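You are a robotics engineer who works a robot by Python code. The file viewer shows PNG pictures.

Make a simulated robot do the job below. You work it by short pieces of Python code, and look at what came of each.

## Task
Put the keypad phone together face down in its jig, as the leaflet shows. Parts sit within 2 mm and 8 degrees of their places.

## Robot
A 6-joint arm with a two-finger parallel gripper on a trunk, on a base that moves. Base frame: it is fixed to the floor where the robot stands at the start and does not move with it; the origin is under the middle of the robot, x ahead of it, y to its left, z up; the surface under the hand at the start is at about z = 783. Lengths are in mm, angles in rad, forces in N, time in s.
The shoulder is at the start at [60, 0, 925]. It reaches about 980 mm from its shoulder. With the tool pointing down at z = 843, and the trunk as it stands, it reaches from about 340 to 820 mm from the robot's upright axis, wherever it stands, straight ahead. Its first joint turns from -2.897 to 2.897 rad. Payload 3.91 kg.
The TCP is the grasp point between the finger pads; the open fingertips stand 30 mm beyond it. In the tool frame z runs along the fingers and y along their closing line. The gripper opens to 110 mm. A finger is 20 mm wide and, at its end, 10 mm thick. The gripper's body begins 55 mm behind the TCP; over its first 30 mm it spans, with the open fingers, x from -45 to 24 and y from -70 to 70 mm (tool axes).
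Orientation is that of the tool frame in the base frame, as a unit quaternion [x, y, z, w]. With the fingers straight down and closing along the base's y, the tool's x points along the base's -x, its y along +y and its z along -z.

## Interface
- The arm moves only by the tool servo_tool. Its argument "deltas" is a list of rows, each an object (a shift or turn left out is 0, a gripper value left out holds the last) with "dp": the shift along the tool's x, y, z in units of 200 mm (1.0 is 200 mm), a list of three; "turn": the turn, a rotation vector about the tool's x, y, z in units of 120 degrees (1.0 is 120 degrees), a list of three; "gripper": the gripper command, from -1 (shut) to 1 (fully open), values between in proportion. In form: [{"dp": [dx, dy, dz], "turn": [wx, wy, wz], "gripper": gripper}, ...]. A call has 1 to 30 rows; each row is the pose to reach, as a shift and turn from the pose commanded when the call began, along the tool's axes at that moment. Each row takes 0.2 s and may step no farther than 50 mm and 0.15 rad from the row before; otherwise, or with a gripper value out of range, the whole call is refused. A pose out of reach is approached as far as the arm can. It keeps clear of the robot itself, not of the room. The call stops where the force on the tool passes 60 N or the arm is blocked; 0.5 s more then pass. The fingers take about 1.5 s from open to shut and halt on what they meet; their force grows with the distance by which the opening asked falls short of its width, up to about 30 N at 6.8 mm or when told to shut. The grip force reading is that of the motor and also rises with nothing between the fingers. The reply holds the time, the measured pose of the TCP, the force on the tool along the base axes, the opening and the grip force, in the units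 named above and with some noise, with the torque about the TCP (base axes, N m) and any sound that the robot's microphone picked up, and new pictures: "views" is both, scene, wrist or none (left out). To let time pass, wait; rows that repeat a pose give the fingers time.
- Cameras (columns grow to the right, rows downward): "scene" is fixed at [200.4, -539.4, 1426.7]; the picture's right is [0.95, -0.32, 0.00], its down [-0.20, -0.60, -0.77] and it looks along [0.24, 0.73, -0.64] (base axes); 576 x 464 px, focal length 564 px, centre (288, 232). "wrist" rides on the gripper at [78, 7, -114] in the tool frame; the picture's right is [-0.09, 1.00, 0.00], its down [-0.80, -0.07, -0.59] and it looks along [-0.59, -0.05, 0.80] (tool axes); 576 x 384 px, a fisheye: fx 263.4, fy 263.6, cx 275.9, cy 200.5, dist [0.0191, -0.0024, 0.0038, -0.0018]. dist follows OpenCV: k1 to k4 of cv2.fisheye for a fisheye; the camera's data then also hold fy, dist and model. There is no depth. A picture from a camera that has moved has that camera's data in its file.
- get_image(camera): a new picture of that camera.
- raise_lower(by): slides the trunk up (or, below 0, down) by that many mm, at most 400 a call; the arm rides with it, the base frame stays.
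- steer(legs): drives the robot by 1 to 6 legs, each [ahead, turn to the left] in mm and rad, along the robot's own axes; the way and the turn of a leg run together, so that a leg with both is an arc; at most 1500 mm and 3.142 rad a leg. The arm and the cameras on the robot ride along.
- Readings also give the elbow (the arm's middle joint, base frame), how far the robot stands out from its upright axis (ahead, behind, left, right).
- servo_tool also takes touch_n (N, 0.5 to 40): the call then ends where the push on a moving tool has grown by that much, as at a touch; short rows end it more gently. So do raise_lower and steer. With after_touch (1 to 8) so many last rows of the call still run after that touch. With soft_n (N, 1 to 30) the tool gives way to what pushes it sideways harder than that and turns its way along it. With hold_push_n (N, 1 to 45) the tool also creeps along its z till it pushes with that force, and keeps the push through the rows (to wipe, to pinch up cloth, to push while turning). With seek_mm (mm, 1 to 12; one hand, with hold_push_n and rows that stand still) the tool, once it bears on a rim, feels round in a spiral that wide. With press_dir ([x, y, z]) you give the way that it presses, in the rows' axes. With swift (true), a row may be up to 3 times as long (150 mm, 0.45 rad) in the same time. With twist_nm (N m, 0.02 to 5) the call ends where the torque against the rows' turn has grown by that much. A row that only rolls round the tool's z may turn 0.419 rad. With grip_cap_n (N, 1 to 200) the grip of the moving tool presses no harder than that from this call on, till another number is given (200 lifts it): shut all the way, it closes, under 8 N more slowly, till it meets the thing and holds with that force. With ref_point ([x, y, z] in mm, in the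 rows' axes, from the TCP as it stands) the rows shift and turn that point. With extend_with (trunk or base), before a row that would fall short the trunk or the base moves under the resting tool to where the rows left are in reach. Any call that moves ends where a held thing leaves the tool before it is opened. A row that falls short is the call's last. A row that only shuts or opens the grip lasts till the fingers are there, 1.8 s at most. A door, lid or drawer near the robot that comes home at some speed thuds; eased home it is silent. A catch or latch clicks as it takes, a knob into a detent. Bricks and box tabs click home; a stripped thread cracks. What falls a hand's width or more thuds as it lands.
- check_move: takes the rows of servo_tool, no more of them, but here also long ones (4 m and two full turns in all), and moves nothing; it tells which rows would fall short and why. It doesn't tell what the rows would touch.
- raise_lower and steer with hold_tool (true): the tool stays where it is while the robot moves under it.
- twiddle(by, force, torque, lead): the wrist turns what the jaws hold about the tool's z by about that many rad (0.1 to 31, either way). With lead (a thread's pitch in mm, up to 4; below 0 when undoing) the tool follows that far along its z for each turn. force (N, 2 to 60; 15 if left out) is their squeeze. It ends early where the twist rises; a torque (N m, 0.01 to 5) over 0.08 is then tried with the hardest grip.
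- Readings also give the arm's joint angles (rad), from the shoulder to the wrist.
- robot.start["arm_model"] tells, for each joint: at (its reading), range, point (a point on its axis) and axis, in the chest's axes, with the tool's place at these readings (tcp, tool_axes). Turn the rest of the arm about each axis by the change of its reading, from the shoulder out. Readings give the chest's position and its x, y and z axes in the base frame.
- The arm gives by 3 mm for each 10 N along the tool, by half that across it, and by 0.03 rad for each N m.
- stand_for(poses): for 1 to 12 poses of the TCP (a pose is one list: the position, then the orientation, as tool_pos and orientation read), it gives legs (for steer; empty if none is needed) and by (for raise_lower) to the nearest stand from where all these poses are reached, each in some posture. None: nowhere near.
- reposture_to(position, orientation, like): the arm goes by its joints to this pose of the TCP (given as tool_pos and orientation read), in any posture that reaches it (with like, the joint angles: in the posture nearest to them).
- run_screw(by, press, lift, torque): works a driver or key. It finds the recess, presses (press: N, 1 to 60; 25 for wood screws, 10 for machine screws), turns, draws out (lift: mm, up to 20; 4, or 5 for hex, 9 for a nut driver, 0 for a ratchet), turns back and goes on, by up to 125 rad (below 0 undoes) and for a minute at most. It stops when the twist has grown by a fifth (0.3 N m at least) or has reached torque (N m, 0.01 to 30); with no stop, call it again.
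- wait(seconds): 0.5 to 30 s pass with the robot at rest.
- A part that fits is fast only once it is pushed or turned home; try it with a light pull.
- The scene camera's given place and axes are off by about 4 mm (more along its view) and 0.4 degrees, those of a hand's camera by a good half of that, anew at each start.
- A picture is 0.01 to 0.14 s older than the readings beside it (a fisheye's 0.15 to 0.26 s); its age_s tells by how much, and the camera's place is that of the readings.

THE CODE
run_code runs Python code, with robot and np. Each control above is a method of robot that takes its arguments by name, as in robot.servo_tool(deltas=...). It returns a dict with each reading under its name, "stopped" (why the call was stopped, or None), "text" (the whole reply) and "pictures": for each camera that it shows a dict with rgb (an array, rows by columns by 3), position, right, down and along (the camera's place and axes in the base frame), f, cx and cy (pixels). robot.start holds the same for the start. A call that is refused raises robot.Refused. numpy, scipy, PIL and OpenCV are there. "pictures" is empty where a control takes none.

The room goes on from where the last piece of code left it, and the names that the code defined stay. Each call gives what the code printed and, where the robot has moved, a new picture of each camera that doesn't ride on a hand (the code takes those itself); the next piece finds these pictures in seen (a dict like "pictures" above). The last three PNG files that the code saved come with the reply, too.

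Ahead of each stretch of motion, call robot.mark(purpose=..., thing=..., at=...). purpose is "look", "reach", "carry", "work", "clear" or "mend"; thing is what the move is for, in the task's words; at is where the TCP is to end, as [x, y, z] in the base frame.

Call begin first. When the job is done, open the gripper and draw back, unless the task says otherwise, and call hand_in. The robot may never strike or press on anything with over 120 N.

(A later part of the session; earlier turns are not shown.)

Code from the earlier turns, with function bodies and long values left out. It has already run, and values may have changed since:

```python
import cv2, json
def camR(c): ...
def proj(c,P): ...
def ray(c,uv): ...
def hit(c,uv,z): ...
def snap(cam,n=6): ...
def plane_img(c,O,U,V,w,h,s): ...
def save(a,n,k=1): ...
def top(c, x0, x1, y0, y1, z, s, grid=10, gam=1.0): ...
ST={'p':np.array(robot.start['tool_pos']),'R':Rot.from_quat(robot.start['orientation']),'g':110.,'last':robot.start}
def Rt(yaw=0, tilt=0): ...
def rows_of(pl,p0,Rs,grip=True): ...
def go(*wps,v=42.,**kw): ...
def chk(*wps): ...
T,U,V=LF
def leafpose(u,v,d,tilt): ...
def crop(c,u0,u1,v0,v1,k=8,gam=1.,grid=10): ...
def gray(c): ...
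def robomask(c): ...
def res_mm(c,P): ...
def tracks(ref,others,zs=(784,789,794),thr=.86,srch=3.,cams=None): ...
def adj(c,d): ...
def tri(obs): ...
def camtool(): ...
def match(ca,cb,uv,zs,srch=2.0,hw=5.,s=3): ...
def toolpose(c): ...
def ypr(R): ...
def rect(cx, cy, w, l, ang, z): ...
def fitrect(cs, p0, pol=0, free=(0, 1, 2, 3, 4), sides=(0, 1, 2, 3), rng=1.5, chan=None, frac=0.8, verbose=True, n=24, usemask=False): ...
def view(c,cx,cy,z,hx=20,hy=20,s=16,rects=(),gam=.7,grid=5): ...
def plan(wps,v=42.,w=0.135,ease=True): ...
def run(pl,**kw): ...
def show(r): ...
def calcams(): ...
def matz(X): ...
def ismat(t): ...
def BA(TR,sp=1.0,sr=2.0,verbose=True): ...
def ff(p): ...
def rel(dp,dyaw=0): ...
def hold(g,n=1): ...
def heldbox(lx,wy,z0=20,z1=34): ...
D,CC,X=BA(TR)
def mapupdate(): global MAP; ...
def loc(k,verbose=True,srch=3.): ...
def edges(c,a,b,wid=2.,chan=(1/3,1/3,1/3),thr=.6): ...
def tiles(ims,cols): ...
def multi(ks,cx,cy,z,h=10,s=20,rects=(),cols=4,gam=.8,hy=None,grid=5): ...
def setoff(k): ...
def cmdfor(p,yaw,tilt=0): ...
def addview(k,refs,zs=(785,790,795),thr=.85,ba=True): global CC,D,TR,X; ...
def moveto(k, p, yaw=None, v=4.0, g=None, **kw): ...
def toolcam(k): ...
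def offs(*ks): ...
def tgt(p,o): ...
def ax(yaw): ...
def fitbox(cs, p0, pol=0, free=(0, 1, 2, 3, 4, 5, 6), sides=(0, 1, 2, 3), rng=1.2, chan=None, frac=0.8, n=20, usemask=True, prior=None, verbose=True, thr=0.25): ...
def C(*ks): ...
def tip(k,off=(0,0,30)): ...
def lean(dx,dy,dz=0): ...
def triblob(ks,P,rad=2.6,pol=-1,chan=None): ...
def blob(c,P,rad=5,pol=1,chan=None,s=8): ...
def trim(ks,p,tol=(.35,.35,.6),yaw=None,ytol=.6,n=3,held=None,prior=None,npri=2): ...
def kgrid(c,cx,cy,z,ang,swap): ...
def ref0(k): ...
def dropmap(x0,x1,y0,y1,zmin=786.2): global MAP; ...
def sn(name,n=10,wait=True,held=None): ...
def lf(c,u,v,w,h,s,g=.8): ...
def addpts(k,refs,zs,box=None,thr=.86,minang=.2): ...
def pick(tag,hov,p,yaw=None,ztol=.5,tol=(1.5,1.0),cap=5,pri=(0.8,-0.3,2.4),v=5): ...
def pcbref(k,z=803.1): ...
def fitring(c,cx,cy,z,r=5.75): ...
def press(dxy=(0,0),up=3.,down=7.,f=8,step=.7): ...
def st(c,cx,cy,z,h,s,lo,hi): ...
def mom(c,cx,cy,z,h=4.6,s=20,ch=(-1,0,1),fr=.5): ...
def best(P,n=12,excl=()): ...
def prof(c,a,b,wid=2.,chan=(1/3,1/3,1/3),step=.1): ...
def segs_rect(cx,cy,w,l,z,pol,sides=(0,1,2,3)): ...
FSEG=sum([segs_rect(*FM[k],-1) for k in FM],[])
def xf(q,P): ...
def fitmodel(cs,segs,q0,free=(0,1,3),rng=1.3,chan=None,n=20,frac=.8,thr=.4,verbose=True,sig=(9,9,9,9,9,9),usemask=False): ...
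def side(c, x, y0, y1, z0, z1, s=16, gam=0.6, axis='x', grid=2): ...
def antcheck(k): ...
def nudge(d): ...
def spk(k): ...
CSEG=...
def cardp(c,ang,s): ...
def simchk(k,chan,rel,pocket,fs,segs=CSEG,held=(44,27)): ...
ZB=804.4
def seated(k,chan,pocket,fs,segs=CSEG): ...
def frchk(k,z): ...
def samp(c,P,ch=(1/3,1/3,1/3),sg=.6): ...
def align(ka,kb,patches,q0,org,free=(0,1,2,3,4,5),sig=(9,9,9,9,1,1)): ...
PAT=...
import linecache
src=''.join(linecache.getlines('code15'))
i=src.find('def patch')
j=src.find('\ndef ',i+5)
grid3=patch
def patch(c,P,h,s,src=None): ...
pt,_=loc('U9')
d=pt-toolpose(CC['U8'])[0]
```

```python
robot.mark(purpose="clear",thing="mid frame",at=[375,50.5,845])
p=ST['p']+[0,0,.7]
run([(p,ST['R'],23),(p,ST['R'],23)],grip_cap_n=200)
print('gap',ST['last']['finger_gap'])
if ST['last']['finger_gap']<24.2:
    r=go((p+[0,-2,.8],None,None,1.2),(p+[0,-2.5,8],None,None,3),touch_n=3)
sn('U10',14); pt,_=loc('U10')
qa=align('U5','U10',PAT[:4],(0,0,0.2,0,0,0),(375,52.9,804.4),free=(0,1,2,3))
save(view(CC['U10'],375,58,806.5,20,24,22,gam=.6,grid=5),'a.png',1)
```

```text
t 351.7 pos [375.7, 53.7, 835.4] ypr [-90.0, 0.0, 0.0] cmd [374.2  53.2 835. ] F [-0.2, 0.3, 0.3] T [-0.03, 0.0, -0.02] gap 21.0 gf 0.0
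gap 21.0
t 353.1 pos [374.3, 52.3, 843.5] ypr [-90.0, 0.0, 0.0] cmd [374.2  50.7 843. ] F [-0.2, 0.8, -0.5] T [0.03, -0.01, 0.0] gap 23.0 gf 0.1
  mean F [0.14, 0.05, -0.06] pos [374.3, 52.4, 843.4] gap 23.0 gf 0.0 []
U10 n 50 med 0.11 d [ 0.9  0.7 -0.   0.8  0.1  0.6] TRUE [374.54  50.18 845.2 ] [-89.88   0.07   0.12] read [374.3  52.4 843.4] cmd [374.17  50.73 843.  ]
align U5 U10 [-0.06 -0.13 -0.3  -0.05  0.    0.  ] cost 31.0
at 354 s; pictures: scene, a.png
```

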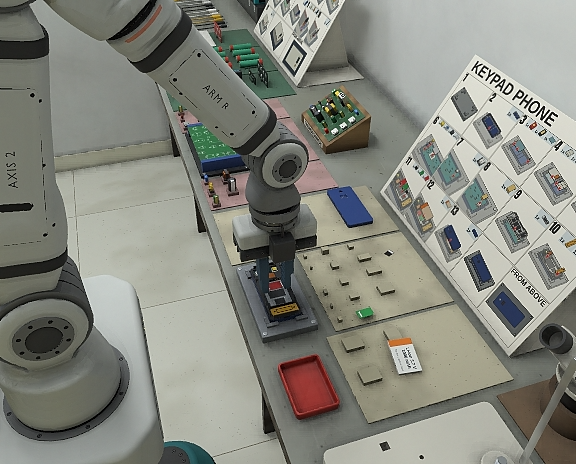

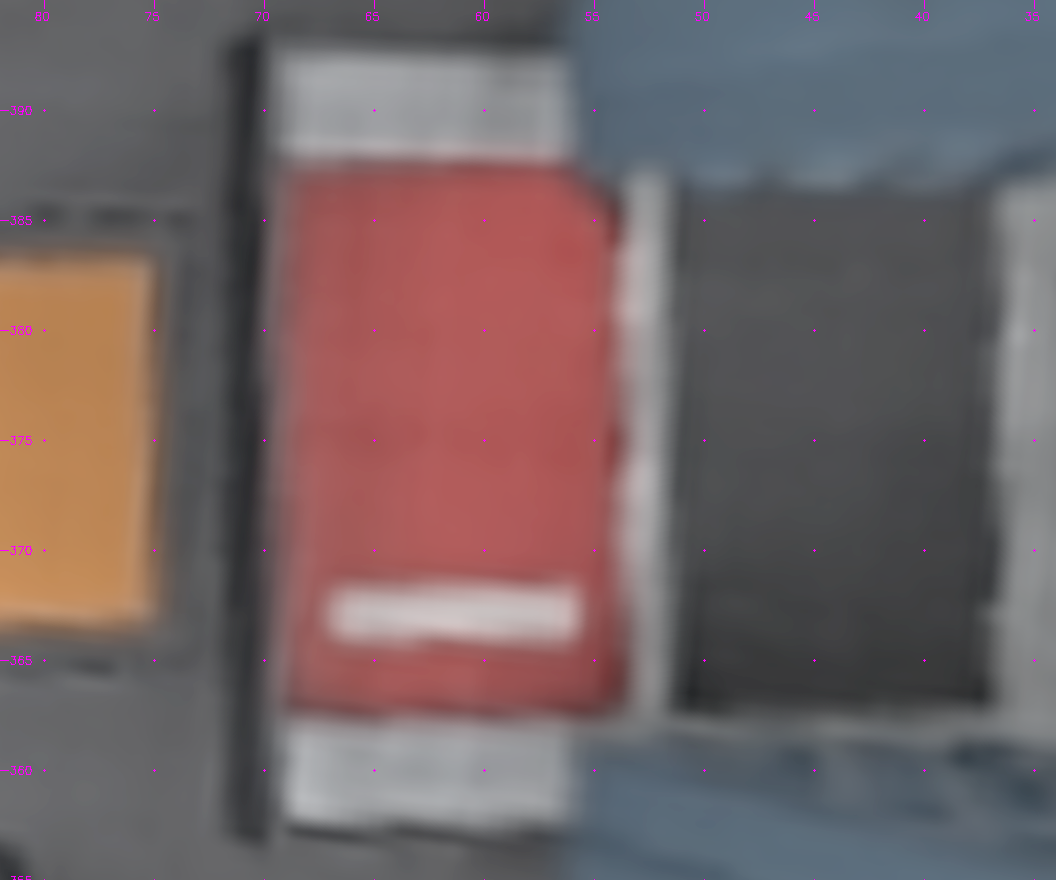

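```python
pk=cardp((493.9,-22.4),2.85,-0.5); print(pk)
robot.mark(purpose="reach",thing="green SIM card",at=[pk[0],pk[1],821.8])
O9=np.array([.6,-.4,2.3])
r=go((ST['p']+[3,-2,6],None,23,15),([410,28,850],None,30),([485,-17,839],Rt(-87.15),33),(tgt([pk[0],pk[1],830],O9),Rt(-87.15),33,20),grip_cap_n=200)
sn('V1',12); loc('V1')
q=fitmodel([CC['V1']],CSEG,(493.9,-22.4,792.7,2.85,0,0),free=(0,1,3),chan=(-1,1,0),verbose=2)
save(multi(['V1'],493.9,-22.4,792.7,26,14,cols=1,hy=20,rects=[(493.9,-22.4,25,15,2.85,792.7)]),'a.png',1)
save(view(CC['V1'],375,58,806.5,24,30,16,gam=.6,grid=5),'b.png',1)
```

```text
[493.87513931 -21.90061844]
t 355.4 pos [494.2, -19.9, 827.9] ypr [-87.41, 0.0, -0.16] cmd [493.3 -21.5 827.7] F [-0.3, -0.2, 0.7] T [-0.06, 0.02, 0.02] gap 32.8 gf 0.0
  mean F [0.15, -0.03, 0.26] pos [494.4, -19.8, 827.5] gap 32.8 gf 0.0 []
V1 n 31 med 0.28 d [-0.1 -0.6 -1.6  0.2  1.4  0. ] TRUE [493.65 -20.55 830.17] [-87.22   0.08   0.09] read [494.4 -19.8 827.5] cmd [493.28 -21.5  827.7 ]
model [493.88, -22.05, 792.7, 3.15, 0.0, 0.0] [(0, 20, 0.0), (1, 20, -0.1), (2, 20, 0.05), (3, 20, -0.04)]
at 356 s; pictures: scene, a.png, b.png
```

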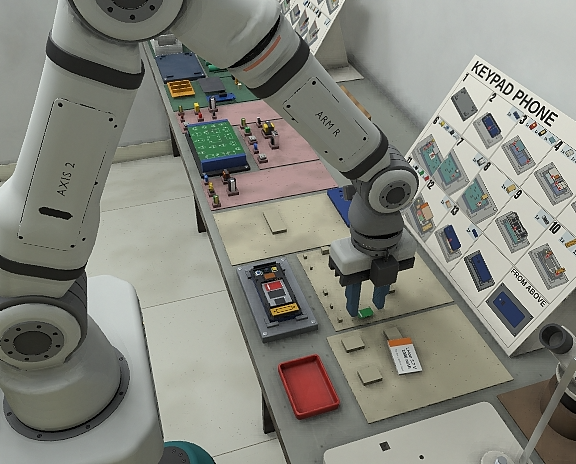

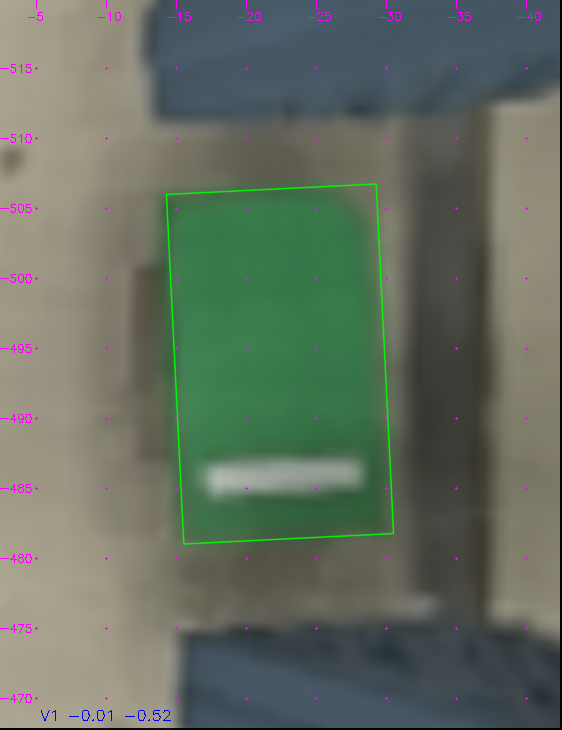

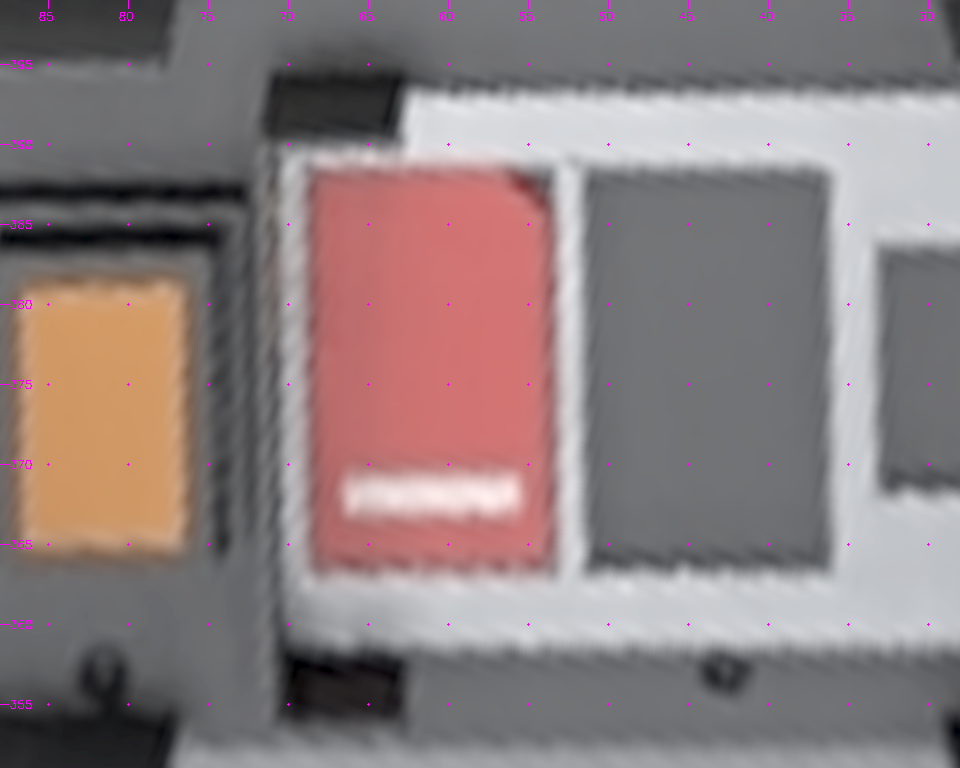

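```python
try: addpts('V1',['U1','R1','Q1','E1','N1'],[783.,785.,792.])
except Exception as e: print(e)
dropmap(478,509,-32,-12)
k,(p,R)=pick('V2','V1',[pk[0],pk[1]+.5,821.7],ztol=.65,tol=(.9,1.5),cap=5,pri=(.6,0,2.1))
for kk in [k,'V2b']:
    q=fitmodel([CC[kk]],CSEG,(493.9,-22.2,792.7,2.85,0,0),free=(0,1,3,4),chan=(-1,1,0),verbose=2); print('  rel',(q[:3]-toolpose(CC[kk])[0]).round(2))
save(multi([k,'V2b'],493.9,-22.4,792.7,18,16,cols=2,hy=16,rects=[(493.9,-22.4,25,15,2.85,792.7)]),'a.png',1)
```

```text
added 15
dropped 6
t 356.7 pos [494.8, -20.6, 819.6] ypr [-87.41, 0.0, -0.16] cmd [493.4 -22.  819.4] F [0.3, -0.5, 0.2] T [0.01, 0.01, 0.0] gap 32.8 gf 0.0
  mean F [0.36, 0.09, -0.31] pos [494.3, -20.3, 819.3] gap 32.8 gf 0.1 []
V2a n 45 med 0.17 d [-0.3  0.1 -1.8  0.2  0.8  0.4] TRUE [494.17 -21.47 821.64] [-87.24   0.04   0.08] read [494.3 -20.3 819.3] cmd [493.42 -22.03 819.36]
err [-0.29  0.07  0.06] V2a
t 358.9 pos [494.8, -21.4, 818.9] ypr [-87.41, 0.0, -0.16] cmd [493.4 -22.  819.4] F [0.4, 0.4, 0.4] T [0.0, 0.0, 0.01] gap 24.5 gf 6.4
   > mean force: [0.1, 0.07, 0.3]
  mean F [0.02, -0.17, 0.27] pos [494.8, -21.4, 818.9] gap 24.5 gf 5.6 []
V2b n 46 med 0.22 d [-0.1  0.9 -0.1 -0.8  2.   0.3] TRUE [494.72 -21.33 821.21] [-87.23  -0.03   0.06] read [494.8 -21.4 818.9] cmd [493.42 -22.03 819.36]
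model [493.86, -22.08, 792.7, 2.91, 0.2, 0.0] [(0, 20, 0.1), (1, 20, -0.0), (2, 20, 0.09), (3, 20, 0.01)]
  rel [ -0.31  -0.61 -28.94]
model [494.6, -22.31, 792.7, 4.07, -5.31, 0.0] [(0, 20, 0.18), (1, 20, -0.21), (2, 20, 0.19), (3, 20, -0.1)]
  rel [ -0.12  -0.98 -28.51]
at 359 s; pictures: scene, a.png
```

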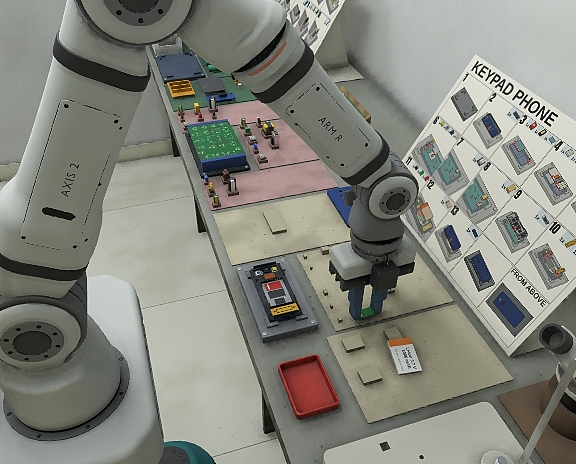

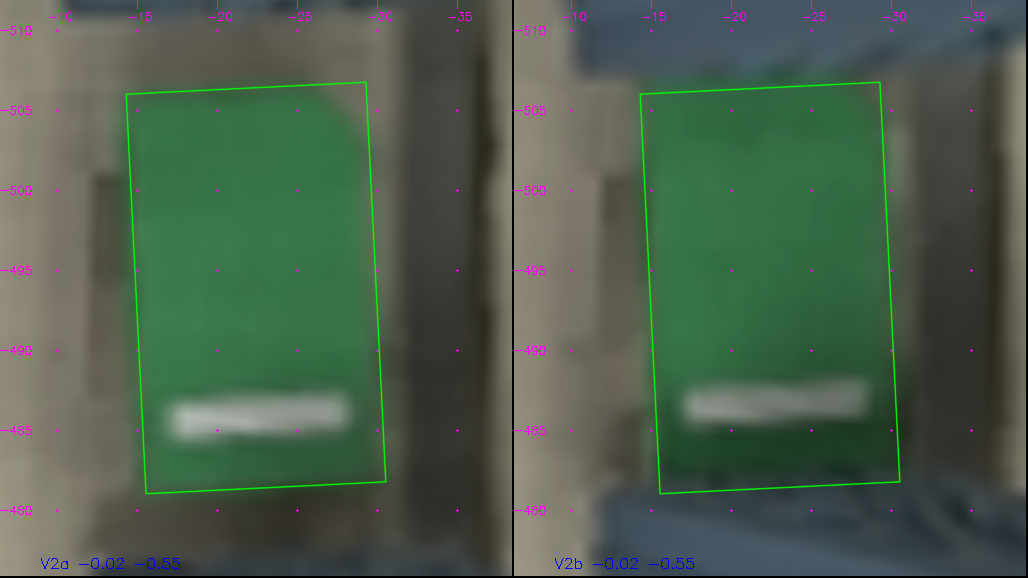

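```python
tp=np.array([375.1,44.7])
robot.mark(purpose="carry",thing="green SIM card",at=[tp[0],tp[1],836.8])
p0=ST['p'].copy(); O9=np.array([.9,-.55,2.6])
r=go((p0+[0,0,6],None,None,8),(p0+[-10,6,24],None,None,25),(tgt([tp[0]+14,tp[1]-6,852],O9),Rt(-89.8),None),(tgt([tp[0],tp[1],847],O9),Rt(-89.8),None,12),(tgt([tp[0],tp[1],840],O9),None,None,5))
STR=segs_rect(0,0,2.1,11,0,1)
def simchk2(k,chan,rel,held=(30,27)):
    sn(k,10,held=held); pt,R_=loc(k)
    qa=align('U10',k,[PAT[2],grid3(364,371,54.5,69,806.5)],(0,0,0,0,0,0),(375,52.9,804.4),free=(0,1))
    qf=fitmodel([CC[k]],FSEG[8:],(375.0,52.9,ZB,0.1,0,0),free=(0,1),verbose=2)
    q=fitmodel([CC[k]],CSEG,(*(pt+rel),0,0,0),free=(0,1,3),chan=chan,verbose=2); print('  rel',(q[:3]-pt).round(2))
    s1=fitmodel([CC[k]],STR,(q[0]-8,q[1],q[2],0,0,0),free=(0,1),chan=(1,0,1),rng=.8); s0=fitmodel([CC[k]],STR,(367.1,61.3,806.4,0,0,0),free=(0,1),chan=(0,1,1),rng=.8)
    print('stripe diff',(s1-s0)[:2].round(2),'want (0,-17.3)')
    save(tiles([view(CC[k],375,46,806.55,24,30,16,gam=.6,rects=[(375.05,43.95,25.5,15.5,.1,806.55)])],1),'a.png',1); return q
relG=np.array([-.1,-.7,-28.6])
q=simchk2('V3',(-1,1,0),relG)
```

```text
t 361.5 pos [375.5, 44.9, 837.6] ypr [-89.92, -0.16, -0.16] cmd [374.2  45.2 837.4] F [-0.4, 0.3, 0.2] T [-0.01, 0.01, 0.01] gap 24.5 gf 6.6
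  mean F [-0.09, -0.53, -0.23] pos [375.5, 44.8, 837.9] gap 24.5 gf 6.2 []
V3 n 50 med 0.13 d [-0.5  0.3 -0.2  0.7 -1.2  0.9] TRUE [375.14  45.   839.99] [-89.82  -0.05  -0.1 ] read [375.5  44.8 837.9] cmd [374.2   45.25 837.4 ]
align U10 V3 [ 0.06 -0.06  0.    0.    0.    0.  ] cost 6.3
model [375.06, 53.31, 804.4, 0.1, 0.0, 0.0] [(0, 20, -0.35), (1, 20, -0.0), (2, 20, -0.4), (3, 20, 0.0)]
model [374.96, 43.83, 811.39, -0.14, 0.0, 0.0] [(0, 20, 0.21), (1, 20, -0.2), (2, 20, 0.2), (3, 20, -0.2)]
  rel [ -0.18  -1.17 -28.6 ]
model [367.05, 43.78, 811.39, 0.0, 0.0, 0.0] 
model [367.17, 61.19, 806.4, 0.0, 0.0, 0.0] 
stripe diff [ -0.12 -17.4 ] want (0,-17.3)
at 362 s; pictures: scene, a.png
```

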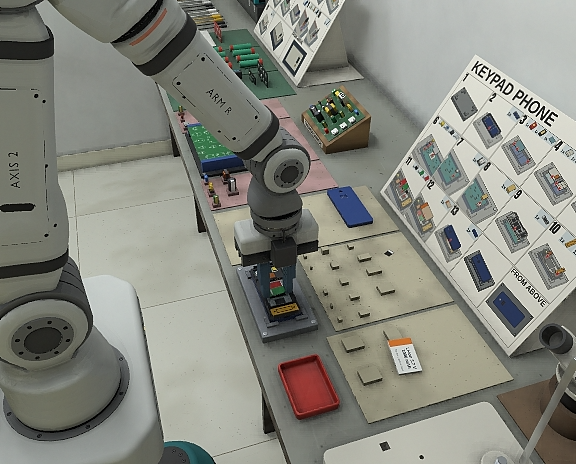

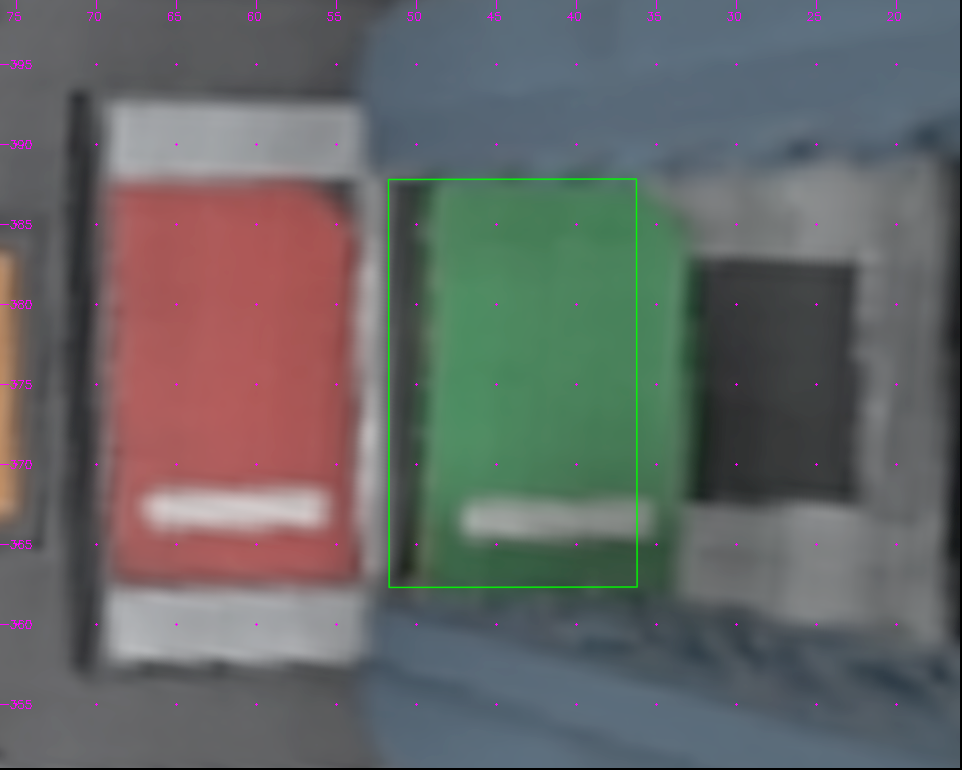

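```python
r=go((ST['p']+[0,0,-4.5],None,None,.7),touch_n=3)
q=simchk2('V4',(-1,1,0),relG)
```

```text
t 363.7 pos [375.2, 45.7, 833.6] ypr [-89.84, -0.08, -0.08] cmd [374.2  45.2 833.6] F [-0.5, 0.8, 1.9] T [0.03, 0.04, 0.03] gap 24.5 gf 6.1
   > stopped in row 6: the force on the tool changed by as much as was asked; the commanded pose now lies on the row's line, as far along as the tool got
  mean F [-0.93, 0.38, 0.78] pos [375.2, 45.7, 833.6] gap 24.5 gf 6.3 []
V4 n 55 med 0.12 d [0.1 0.4 0.7 3.4 0.1 0.4] TRUE [374.65  45.17 836.65] [-89.82   0.02   0.  ] read [375.2  45.7 833.6] cmd [374.2   45.25 833.6 ]
align U10 V4 [ 0.01 -0.06  0.    0.    0.    0.  ] cost 7.3
model [375.03, 53.16, 804.4, 0.1, 0.0, 0.0] [(0, 20, -0.1), (1, 20, -0.05), (2, 20, -0.3), (3, 20, -0.0)]
model [374.51, 44.14, 808.05, -0.26, 0.0, 0.0] [(0, 20, 0.08), (1, 20, -0.26), (2, 20, 0.11), (3, 20, -0.19)]
  rel [ -0.13  -1.03 -28.6 ]
model [366.6, 44.0, 808.05, 0.0, 0.0, 0.0] 
model [367.11, 61.12, 806.4, 0.0, 0.0, 0.0] 
stripe diff [ -0.51 -17.11] want (0,-17.3)
at 364 s; pictures: scene, a.png
```

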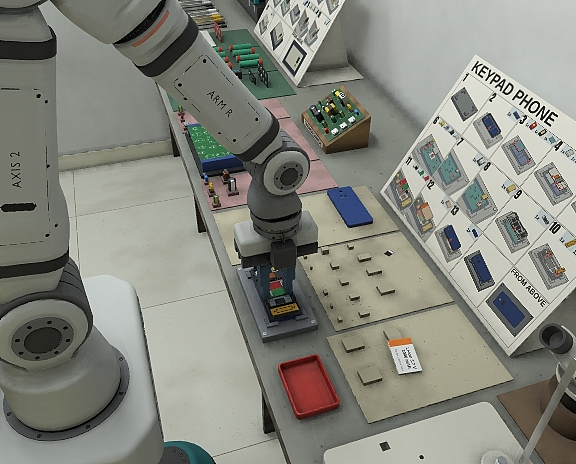

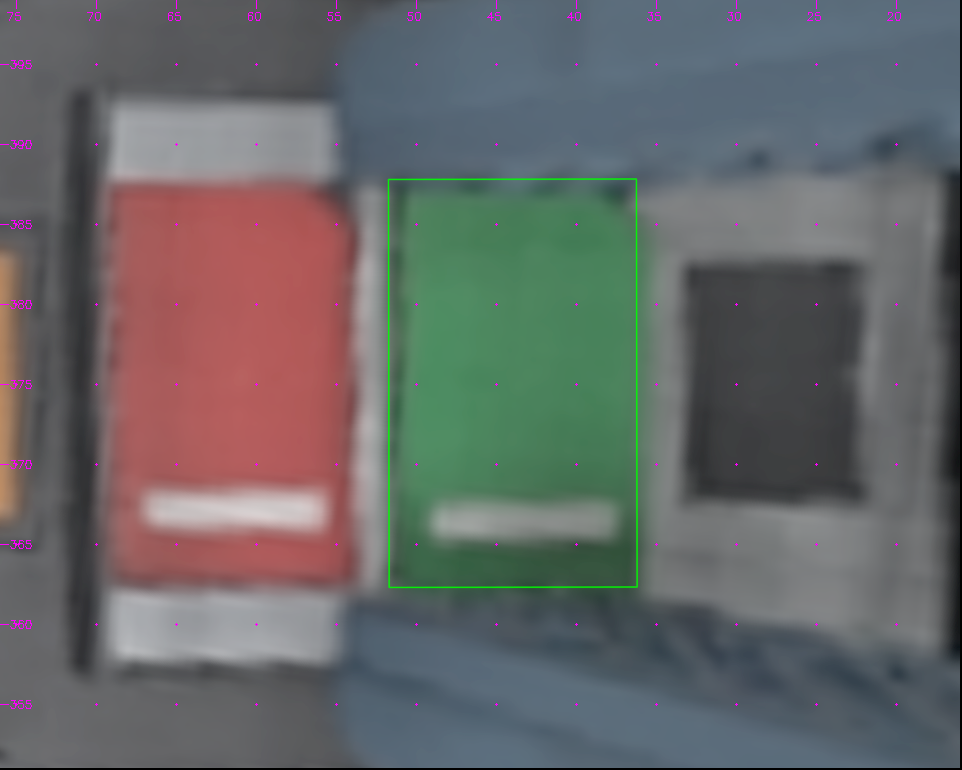

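```python
nudge([0.4,-0.22,0.45])
q=simchk2('V5',(-1,1,0),relG)
```

```text
t 364.7 pos [376.3, 45.1, 834.9] ypr [-89.84, -0.08, -0.24] cmd [374.6  45.  834. ] F [-0.7, -0.7, 0.6] T [0.0, 0.02, -0.04] gap 24.5 gf 6.1
  mean F [-0.33, 0.02, 0.72] pos [376.4, 45.1, 834.9] gap 24.5 gf 6.5 []
V5 n 55 med 0.12 d [-0.7  1.2  1.1  0.8  0.2  1.2] TRUE [375.74  44.94 836.78] [-89.82  -0.04  -0.01] read [376.4  45.1 834.9] cmd [374.6   45.03 834.05]
align U10 V5 [ 0.04 -0.08  0.    0.    0.    0.  ] cost 7.5
model [375.09, 53.04, 804.4, 0.1, 0.0, 0.0] [(0, 20, -0.2), (1, 20, -0.1), (2, 20, -0.4), (3, 20, -0.1)]
model [375.6, 43.86, 808.18, 0.03, 0.0, 0.0] [(0, 20, 0.09), (1, 20, -0.2), (2, 20, 0.11), (3, 20, -0.2)]
  rel [ -0.15  -1.08 -28.6 ]
model [367.68, 43.75, 808.18, 0.0, 0.0, 0.0] 
model [367.07, 61.22, 806.4, 0.0, 0.0, 0.0] 
stripe diff [  0.61 -17.47] want (0,-17.3)
at 365 s; pictures: scene, a.png
```

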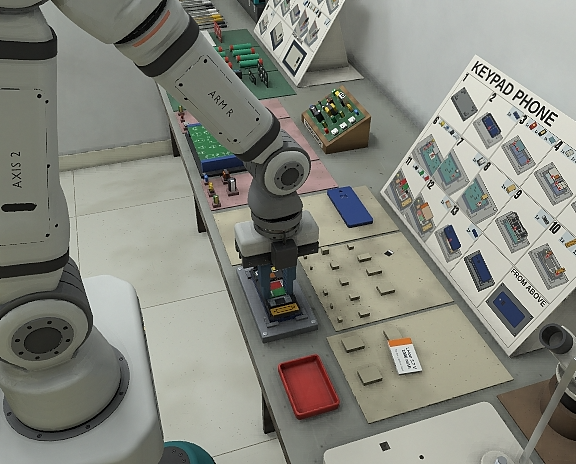

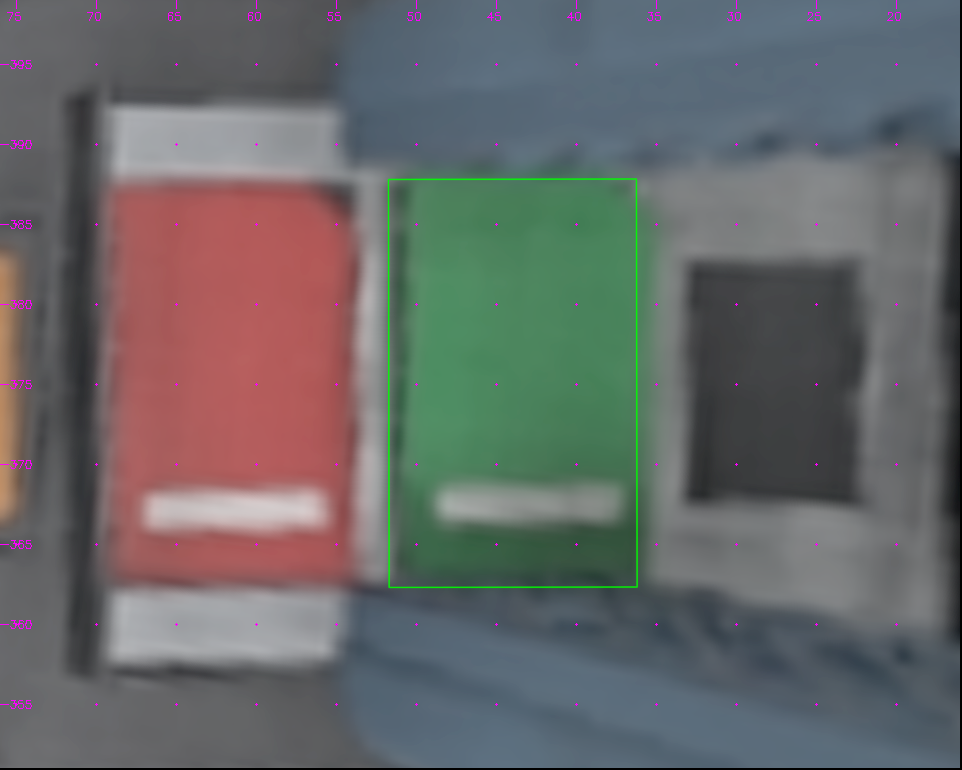

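```python
nudge([-0.27,0.05,0.5])
q=simchk2('V6',(-1,1,0),relG)
```

```text
t 365.6 pos [375.8, 44.8, 835.6] ypr [-89.84, -0.16, -0.16] cmd [374.3  45.1 834.6] F [-1.1, -0.8, 0.2] T [-0.01, 0.05, -0.02] gap 24.5 gf 6.2
  mean F [-0.03, -0.02, 0.11] pos [375.9, 44.9, 835.6] gap 24.5 gf 6.6 []
V6 n 51 med 0.14 d [-0.   1.1  0.2  1.5  0.5 -0.5] TRUE [375.5   44.   837.68] [-89.83  -0.04  -0.08] read [375.9  44.9 835.6] cmd [374.33  45.08 834.55]
align U10 V6 [ 0.05 -0.13  0.    0.    0.    0.  ] cost 5.4
model [375.13, 52.97, 804.4, 0.1, 0.0, 0.0] [(0, 20, -0.21), (1, 20, 0.01), (2, 17, -0.59), (3, 20, -0.01)]
model [375.3, 42.91, 809.08, -0.03, 0.0, 0.0] [(0, 20, 0.15), (1, 20, -0.2), (2, 20, 0.2), (3, 20, -0.15)]
  rel [ -0.21  -1.09 -28.6 ]
model [367.42, 42.79, 809.08, 0.0, 0.0, 0.0] 
model [367.12, 61.22, 806.4, 0.0, 0.0, 0.0] 
stripe diff [  0.3  -18.44] want (0,-17.3)
at 366 s; pictures: scene, a.png
```

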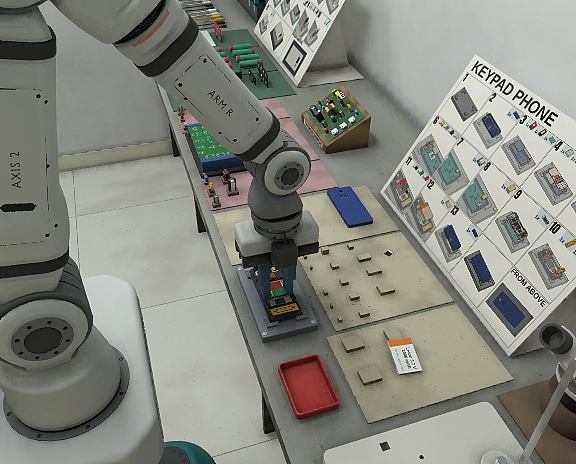

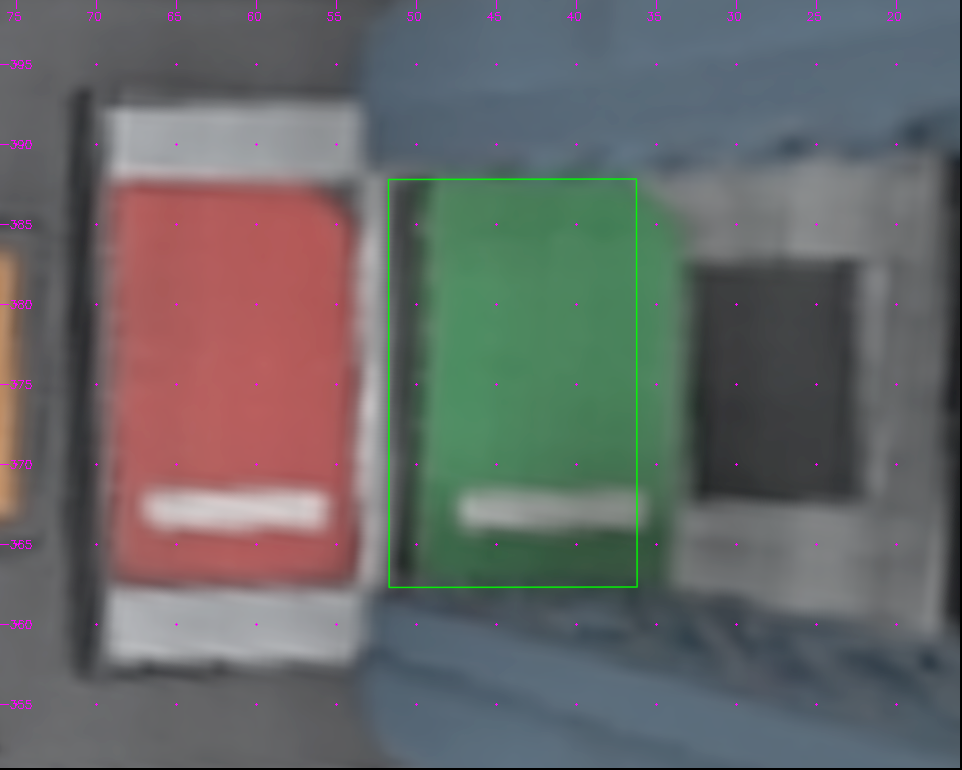

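```python
nudge([-0.03,0.35,-0.6])
q=simchk2('V7',(-1,1,0),relG)
```

```text
t 366.8 pos [374.8, 44.9, 833.9] ypr [-89.84, -0.24, -0.08] cmd [374.3  45.4 834. ] F [-0.8, -0.4, -0.1] T [-0.01, 0.0, 0.01] gap 24.5 gf 5.8
  mean F [0.27, -0.09, 0.12] pos [374.7, 44.5, 833.8] gap 24.5 gf 6.6 []
V7 n 54 med 0.13 d [-0.7  0.4  0.4  1.5 -0.2  0.3] TRUE [374.62  44.83 837.05] [-89.84  -0.05  -0.02] read [374.7  44.5 833.8] cmd [374.3   45.43 833.95]
align U10 V7 [ 0.02 -0.07  0.    0.    0.    0.  ] cost 6.5
model [374.99, 53.07, 804.4, 0.1, 0.0, 0.0] [(0, 20, -0.31), (1, 20, -0.0), (2, 20, -0.29), (3, 20, 0.0)]
model [374.48, 43.77, 808.45, -0.17, 0.0, 0.0] [(0, 20, 0.09), (1, 20, -0.21), (2, 20, 0.11), (3, 20, -0.19)]
  rel [ -0.14  -1.07 -28.6 ]
model [366.55, 43.63, 808.45, 0.0, 0.0, 0.0] 
model [367.1, 61.11, 806.4, 0.0, 0.0, 0.0] 
stripe diff [ -0.55 -17.47] want (0,-17.3)
at 367 s; pictures: scene, a.png
```

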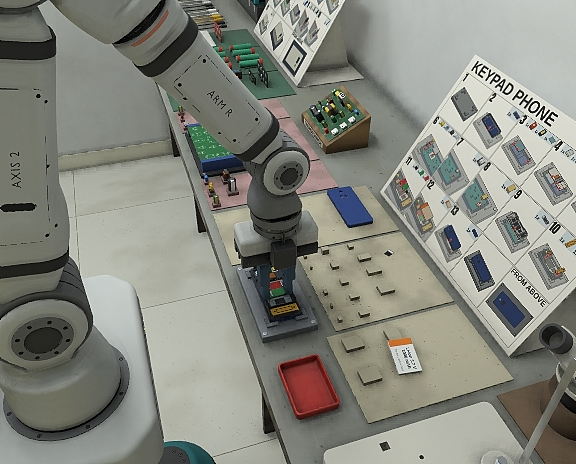

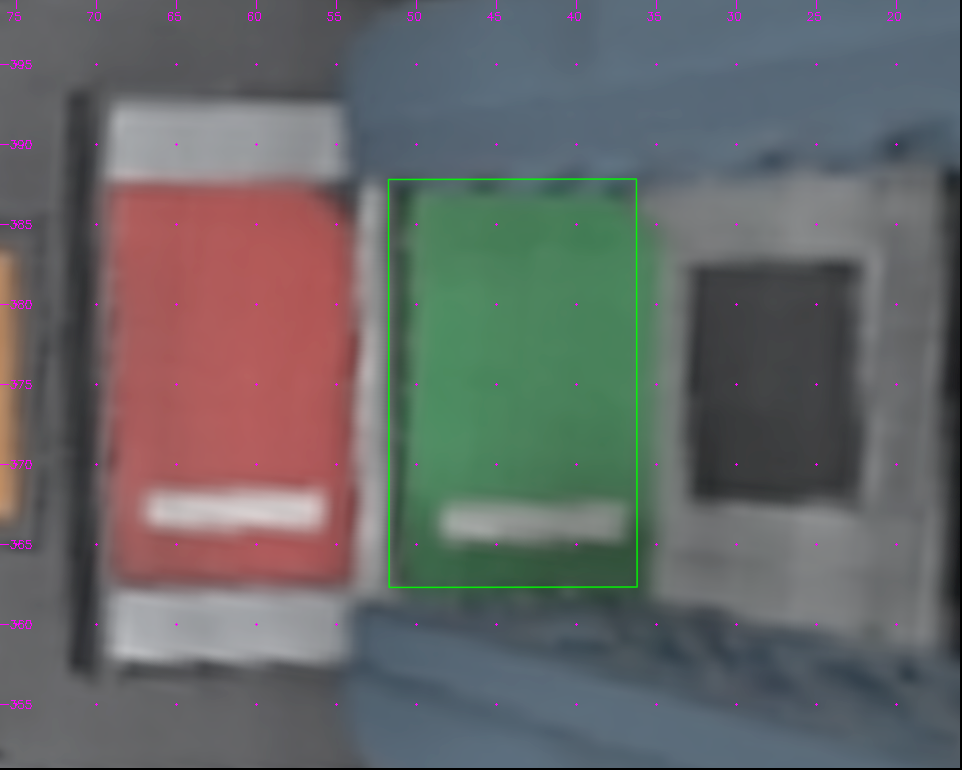

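```python
robot.mark(purpose="clear",thing="green SIM card",at=[374.6,44.8,837])
run(hold(29),grip_cap_n=200)
def gchk(k):
    sn(k,12); pt,_=loc(k)
    s1=fitmodel([CC[k]],STR,(366.8,43.9,806.4,0,0,0),free=(0,1,3),chan=(1,0,1),rng=.9); s0=fitmodel([CC[k]],STR,(367.1,61.3,806.4,0,0,0),free=(0,1,3),chan=(0,1,1),rng=.8)
    print('stripe diff',(s1-s0)[:2].round(2),'want (0,-17.3)')
    q=fitmodel([CC[k]],CSEG,(375,43.9,806.4,0,0,0),free=(0,1,3,4),chan=(-1,1,0),verbose=2)
    save(view(CC[k],375,50,806.5,20,24,22,gam=.6,grid=5),'a.png',1)
gchk('V8')
```

```text
t 367.8 pos [374.7, 44.5, 833.6] ypr [-89.84, -0.24, -0.08] cmd [374.3  45.4 834. ] F [0.8, 0.0, 0.7] T [-0.01, 0.0, 0.01] gap 29.5 gf 0.0
   > mean force: [0.02, -0.02, -0.13]
  mean F [-0.24, 0.02, 0.51] pos [374.7, 44.5, 833.6] gap 29.5 gf 0.0 []
V8 n 55 med 0.13 d [-0.7  0.4  0.3  1.7 -0.1  0.3] TRUE [374.65  44.84 836.86] [-89.83  -0.04  -0.02] read [374.7  44.5 833.6] cmd [374.3   45.43 833.95]
model [366.54, 43.41, 806.4, 0.46, 0.0, 0.0] 
model [367.11, 61.15, 806.4, 0.24, 0.0, 0.0] 
stripe diff [ -0.58 -17.74] want (0,-17.3)
model [374.61, 43.92, 806.4, 1.3, -0.29, 0.0] [(0, 14, 0.03), (1, 20, -0.1), (2, 20, 0.06), (3, 20, -0.1)]
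at 368 s; pictures: scene, a.png
```

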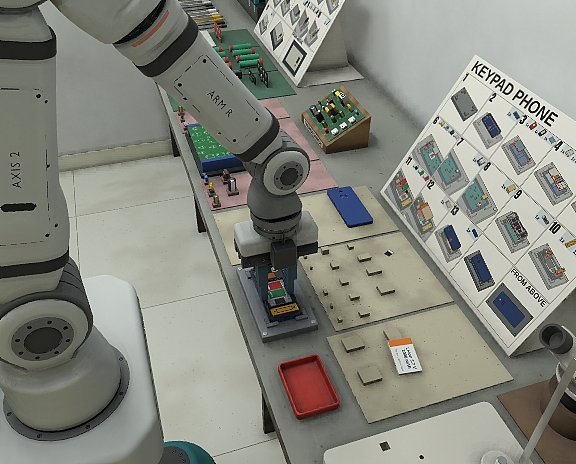

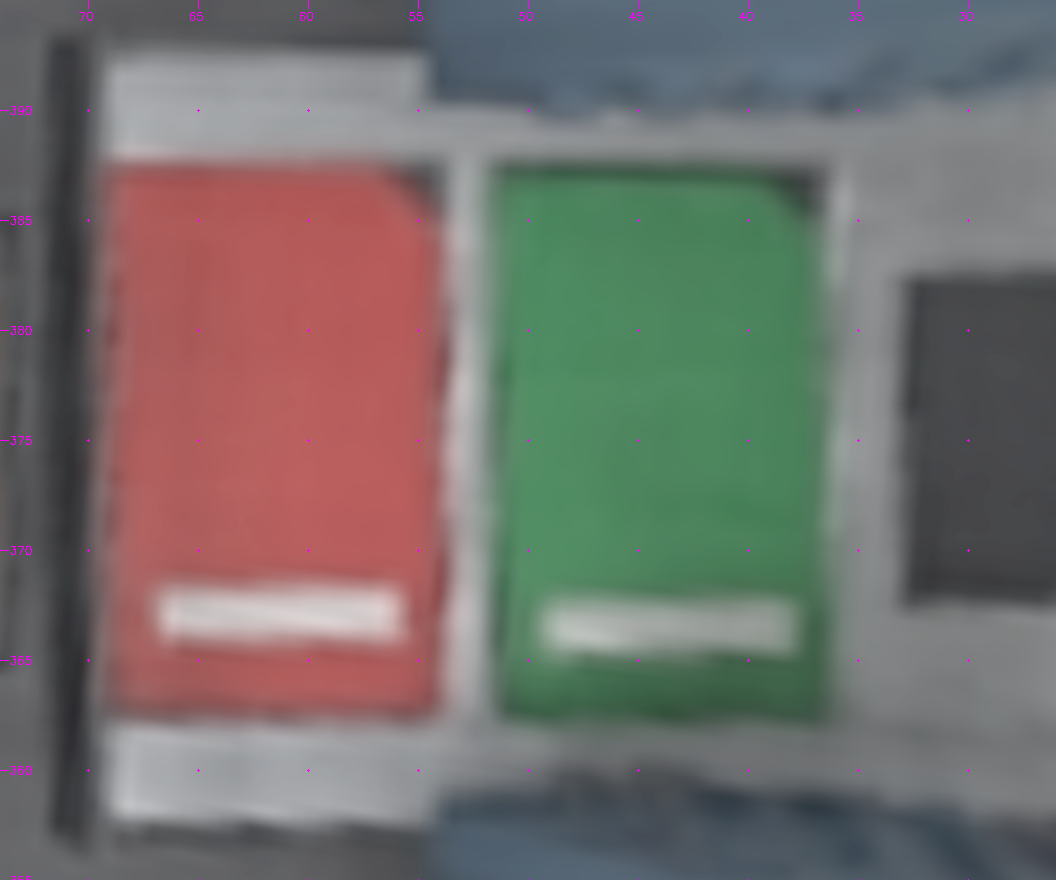

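```python
robot.mark(purpose="work",thing="green SIM card",at=[374.6,44.8,837])
run(hold(22.5),grip_cap_n=3)
gchk('V9')
```

```text
t 369.3 pos [374.9, 44.5, 834.0] ypr [-89.84, -0.24, -0.08] cmd [374.3  45.4 834. ] F [0.5, 0.0, -0.1] T [-0.03, 0.03, -0.01] gap 21.6 gf 0.0
   > mean force: [-0.15, 0.03, 0.04]
  mean F [-0.54, 0.26, 0.09] pos [375.0, 44.6, 833.8] gap 25.1 gf 0.9 []
V9 n 54 med 0.13 d [-0.6  0.5  0.1  1.1 -0.7 -0. ] TRUE [374.98  44.93 837.31] [-89.83  -0.07  -0.05] read [375.   44.6 833.8] cmd [374.3   45.43 833.95]
model [367.0, 43.87, 806.4, 0.11, 0.0, 0.0] 
model [367.14, 61.09, 806.4, 0.77, 0.0, 0.0] 
stripe diff [ -0.14 -17.22] want (0,-17.3)
model [376.09, 44.09, 806.4, 0.48, 0.89, 0.0] [(0, 2, 0.15), (1, 20, -0.0), (2, 20, -0.01)]
at 370 s; pictures: scene, a.png
```

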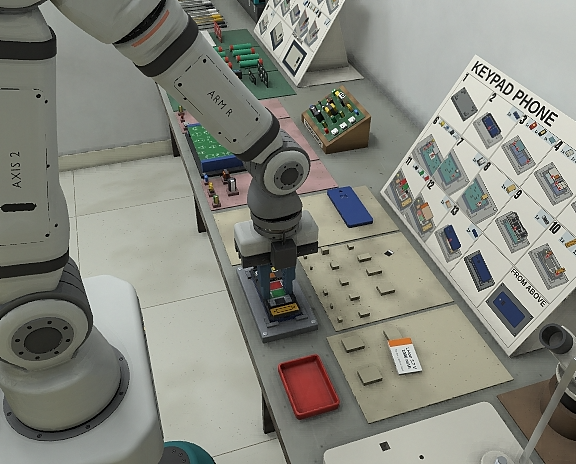

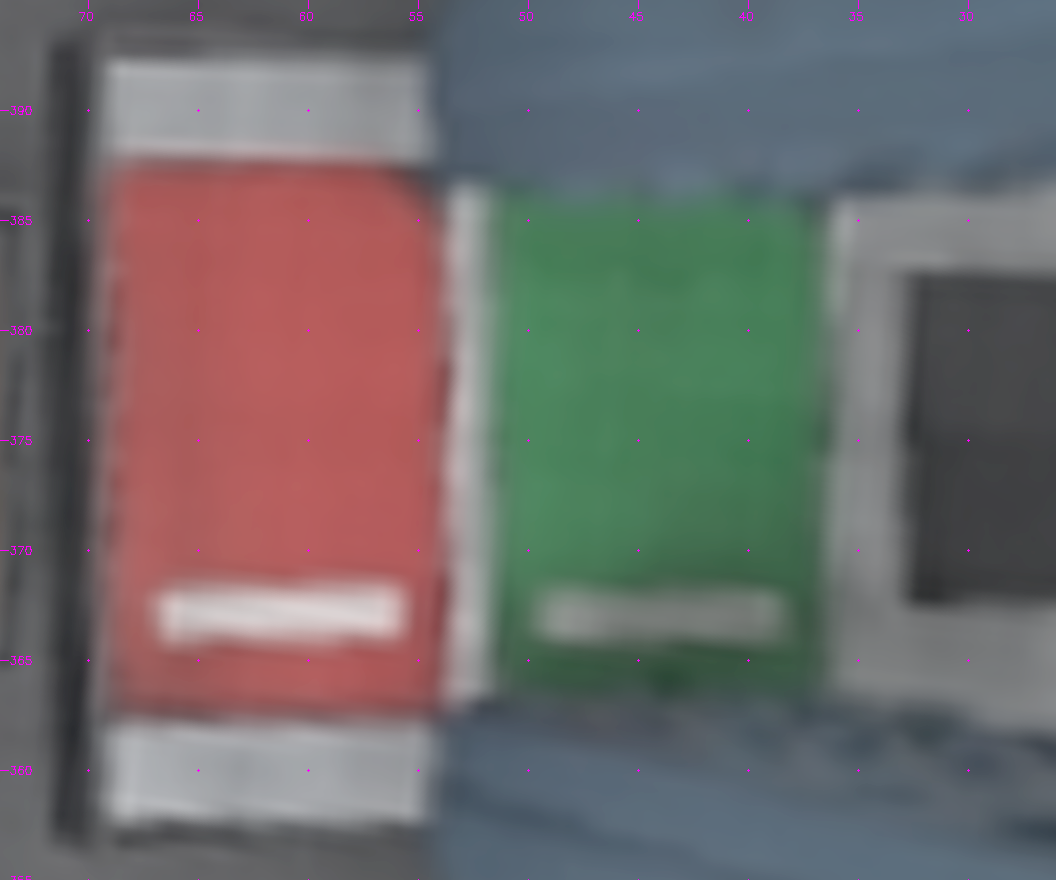

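```python
Nn=np.cross(U,V); Nn=Nn*np.sign(-Nn[0]); print('T',T.round(0),'U',U.round(2),'V',V.round(2),'N',Nn.round(2))
def clear_leaf(p,yaw):
    Rm=Rt(yaw).as_matrix(); pts=[(x,y,z) for x in(-50,30) for y in(-78,78) for z in(-55,-85,-130)]+[(x,y,30) for x in(-10,10) for y in(-30,30)]
    P=np.array(pts)@Rm.T+p; d=(P-T)@Nn; i=d.argmin(); return d.min().round(0),P[i].round(0),((P[i]-T)@U).round(0),((P[i]-T)@V).round(0)
print(clear_leaf(np.array([589.5,104.8,815]),-64)); print(clear_leaf(np.array([578,238,817]),-90)); print(clear_leaf(np.array([513,-114,820]),-99))
```

```text
T [ 811.  261. 1041.] U [ 0. -1.  0.] V [-0.51 -0.   -0.86] N [-0.86 -0.    0.51]
(np.float64(25.0), array([682.,  94., 870.]), np.float64(167.0), np.float64(214.0))
(np.float64(46.0), array([608., 248., 787.]), np.float64(13.0), np.float64(322.0))
(np.float64(102.0), array([595., -97., 875.]), np.float64(358.0), np.float64(253.0))
at 370 s; pictures: none, as the robot has not moved
```

```python
pk=cardp((593.45,96.8),26,-8.9); print(pk)
robot.mark(purpose="reach",thing="microSD card",at=[pk[0],pk[1],815.3])
O9=np.array([.6,-.4,2.5])
r=go((ST['p']+[0,0,2],None,22.5,3),(ST['p']+[2,0,14],None,22.5,15),([430,58,856],Rt(-82),22.5),([578,101,838],Rt(-64),22.5),(tgt([pk[0],pk[1],823],O9),Rt(-64),22.5,16),grip_cap_n=200)
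sn('X1',14); loc('X1')
DSEG=segs_rect(0,0,15,10.8,0,-1)
q=fitmodel([CC['X1']],DSEG,(593.45,96.8,785.8,26,0,0),free=(0,1,3),verbose=2)
fitrect(C('X1'),(593.45,96.8,15,10.8,26,785.8),pol=-1,sides=(0,1,2,3),rng=1.,frac=.6)
save(multi(['X1'],592,99,785.9,20,18,cols=1,hy=20,rects=[(*q[:2],15,11,q[3],785.9)]),'a.png',1)
```

```text
[589.54849679 104.79926701]
t 372.4 pos [590.9, 106.4, 821.8] ypr [-63.85, 0.0, 0.0] cmd [588.9 105.2 820.5] F [-0.2, 0.3, -1.1] T [0.01, -0.01, -0.01] gap 22.7 gf 0.1
  mean F [-0.22, -0.2, 0.06] pos [590.6, 106.2, 822.0] gap 22.7 gf 0.1 []
X1 n 26 med 0.25 d [ 0.1  1.3 -0.7  8.4  1.1  1.4] TRUE [589.98 106.05 825.22] [-63.86   0.45   0.26] read [590.6 106.2 822. ] cmd [588.95 105.2  820.5 ]
model [593.74, 97.33, 785.8, 28.82, 0.0, 0.0] [(0, 20, 0.15), (1, 20, 0.01), (2, 14, 0.16), (3, 20, 0.06)]
rect [593.73  97.33  15.05  11.14  28.13 785.8 ] n [24, 24, 17, 24] res [-0.01, 0.0, 0.01, -0.0] mad 0.1
at 373 s; pictures: scene, a.png
```

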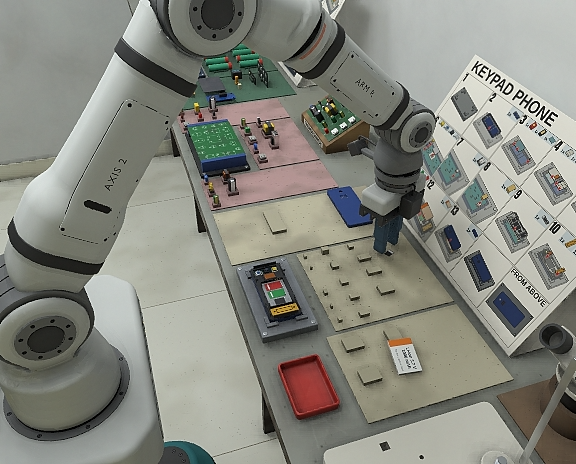

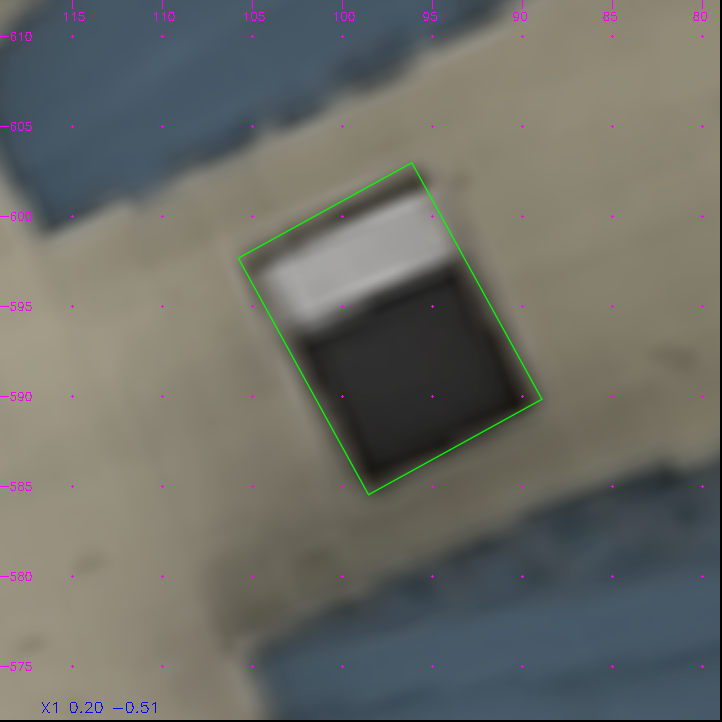

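```python
dropmap(583,604,87,107,zmin=700)
r=go((ST['p']+[-0.1,-0.8,-6.5],Rt(-63.2),None,4))
r=go((ST['p']+[0,0,-6],None,None,.6),touch_n=3)
sn('X2',12); pt,_=loc('X2')
def sdrel(k,z=-29.3,a0=0,y0=-8.9):
    c=toolcam(k); q=fitmodel([c],DSEG,(0,y0,z,a0,0,0),free=(0,1,3),verbose=2)
    save(view(c,0,-4,z,16,18,20,gam=.6,rects=[(*q[:2],15,11,q[3],z)]),'a.png',1); return q
q=sdrel('X2')
```

```text
dropped 10
t 373.6 pos [589.3, 104.9, 814.4] ypr [-63.34, 0.0, 0.0] cmd [588.8 104.4 814. ] F [0.6, 0.5, 0.0] T [-0.01, -0.01, 0.05] gap 22.7 gf 0.0
t 375.4 pos [591.1, 105.7, 812.9] ypr [-63.34, 0.0, 0.0] cmd [588.8 104.4 812.9] F [0.4, 0.7, 0.9] T [0.0, 0.01, 0.02] gap 22.7 gf 0.0
   > stopped in row 6: the force on the tool changed by as much as was asked; the commanded pose now lies on the row's line, as far along as the tool got
  mean F [0.18, 0.0, 0.63] pos [591.1, 105.6, 812.9] gap 22.7 gf 0.1 []
X2 n 16 med 0.09 d [ 1.4 -0.3 -0.1  0.6  1.1  1.9] TRUE [589.69 105.49 815.42] [-63.46  -0.03   0.15] read [591.1 105.6 812.9] cmd [588.85 104.4  812.9 ]
model [-0.25, -9.09, -29.3, 1.12, 0.0, 0.0] [(0, 20, 0.1), (1, 20, -0.0), (2, 17, 0.2), (3, 20, -0.0)]
at 376 s; pictures: scene, a.png
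```

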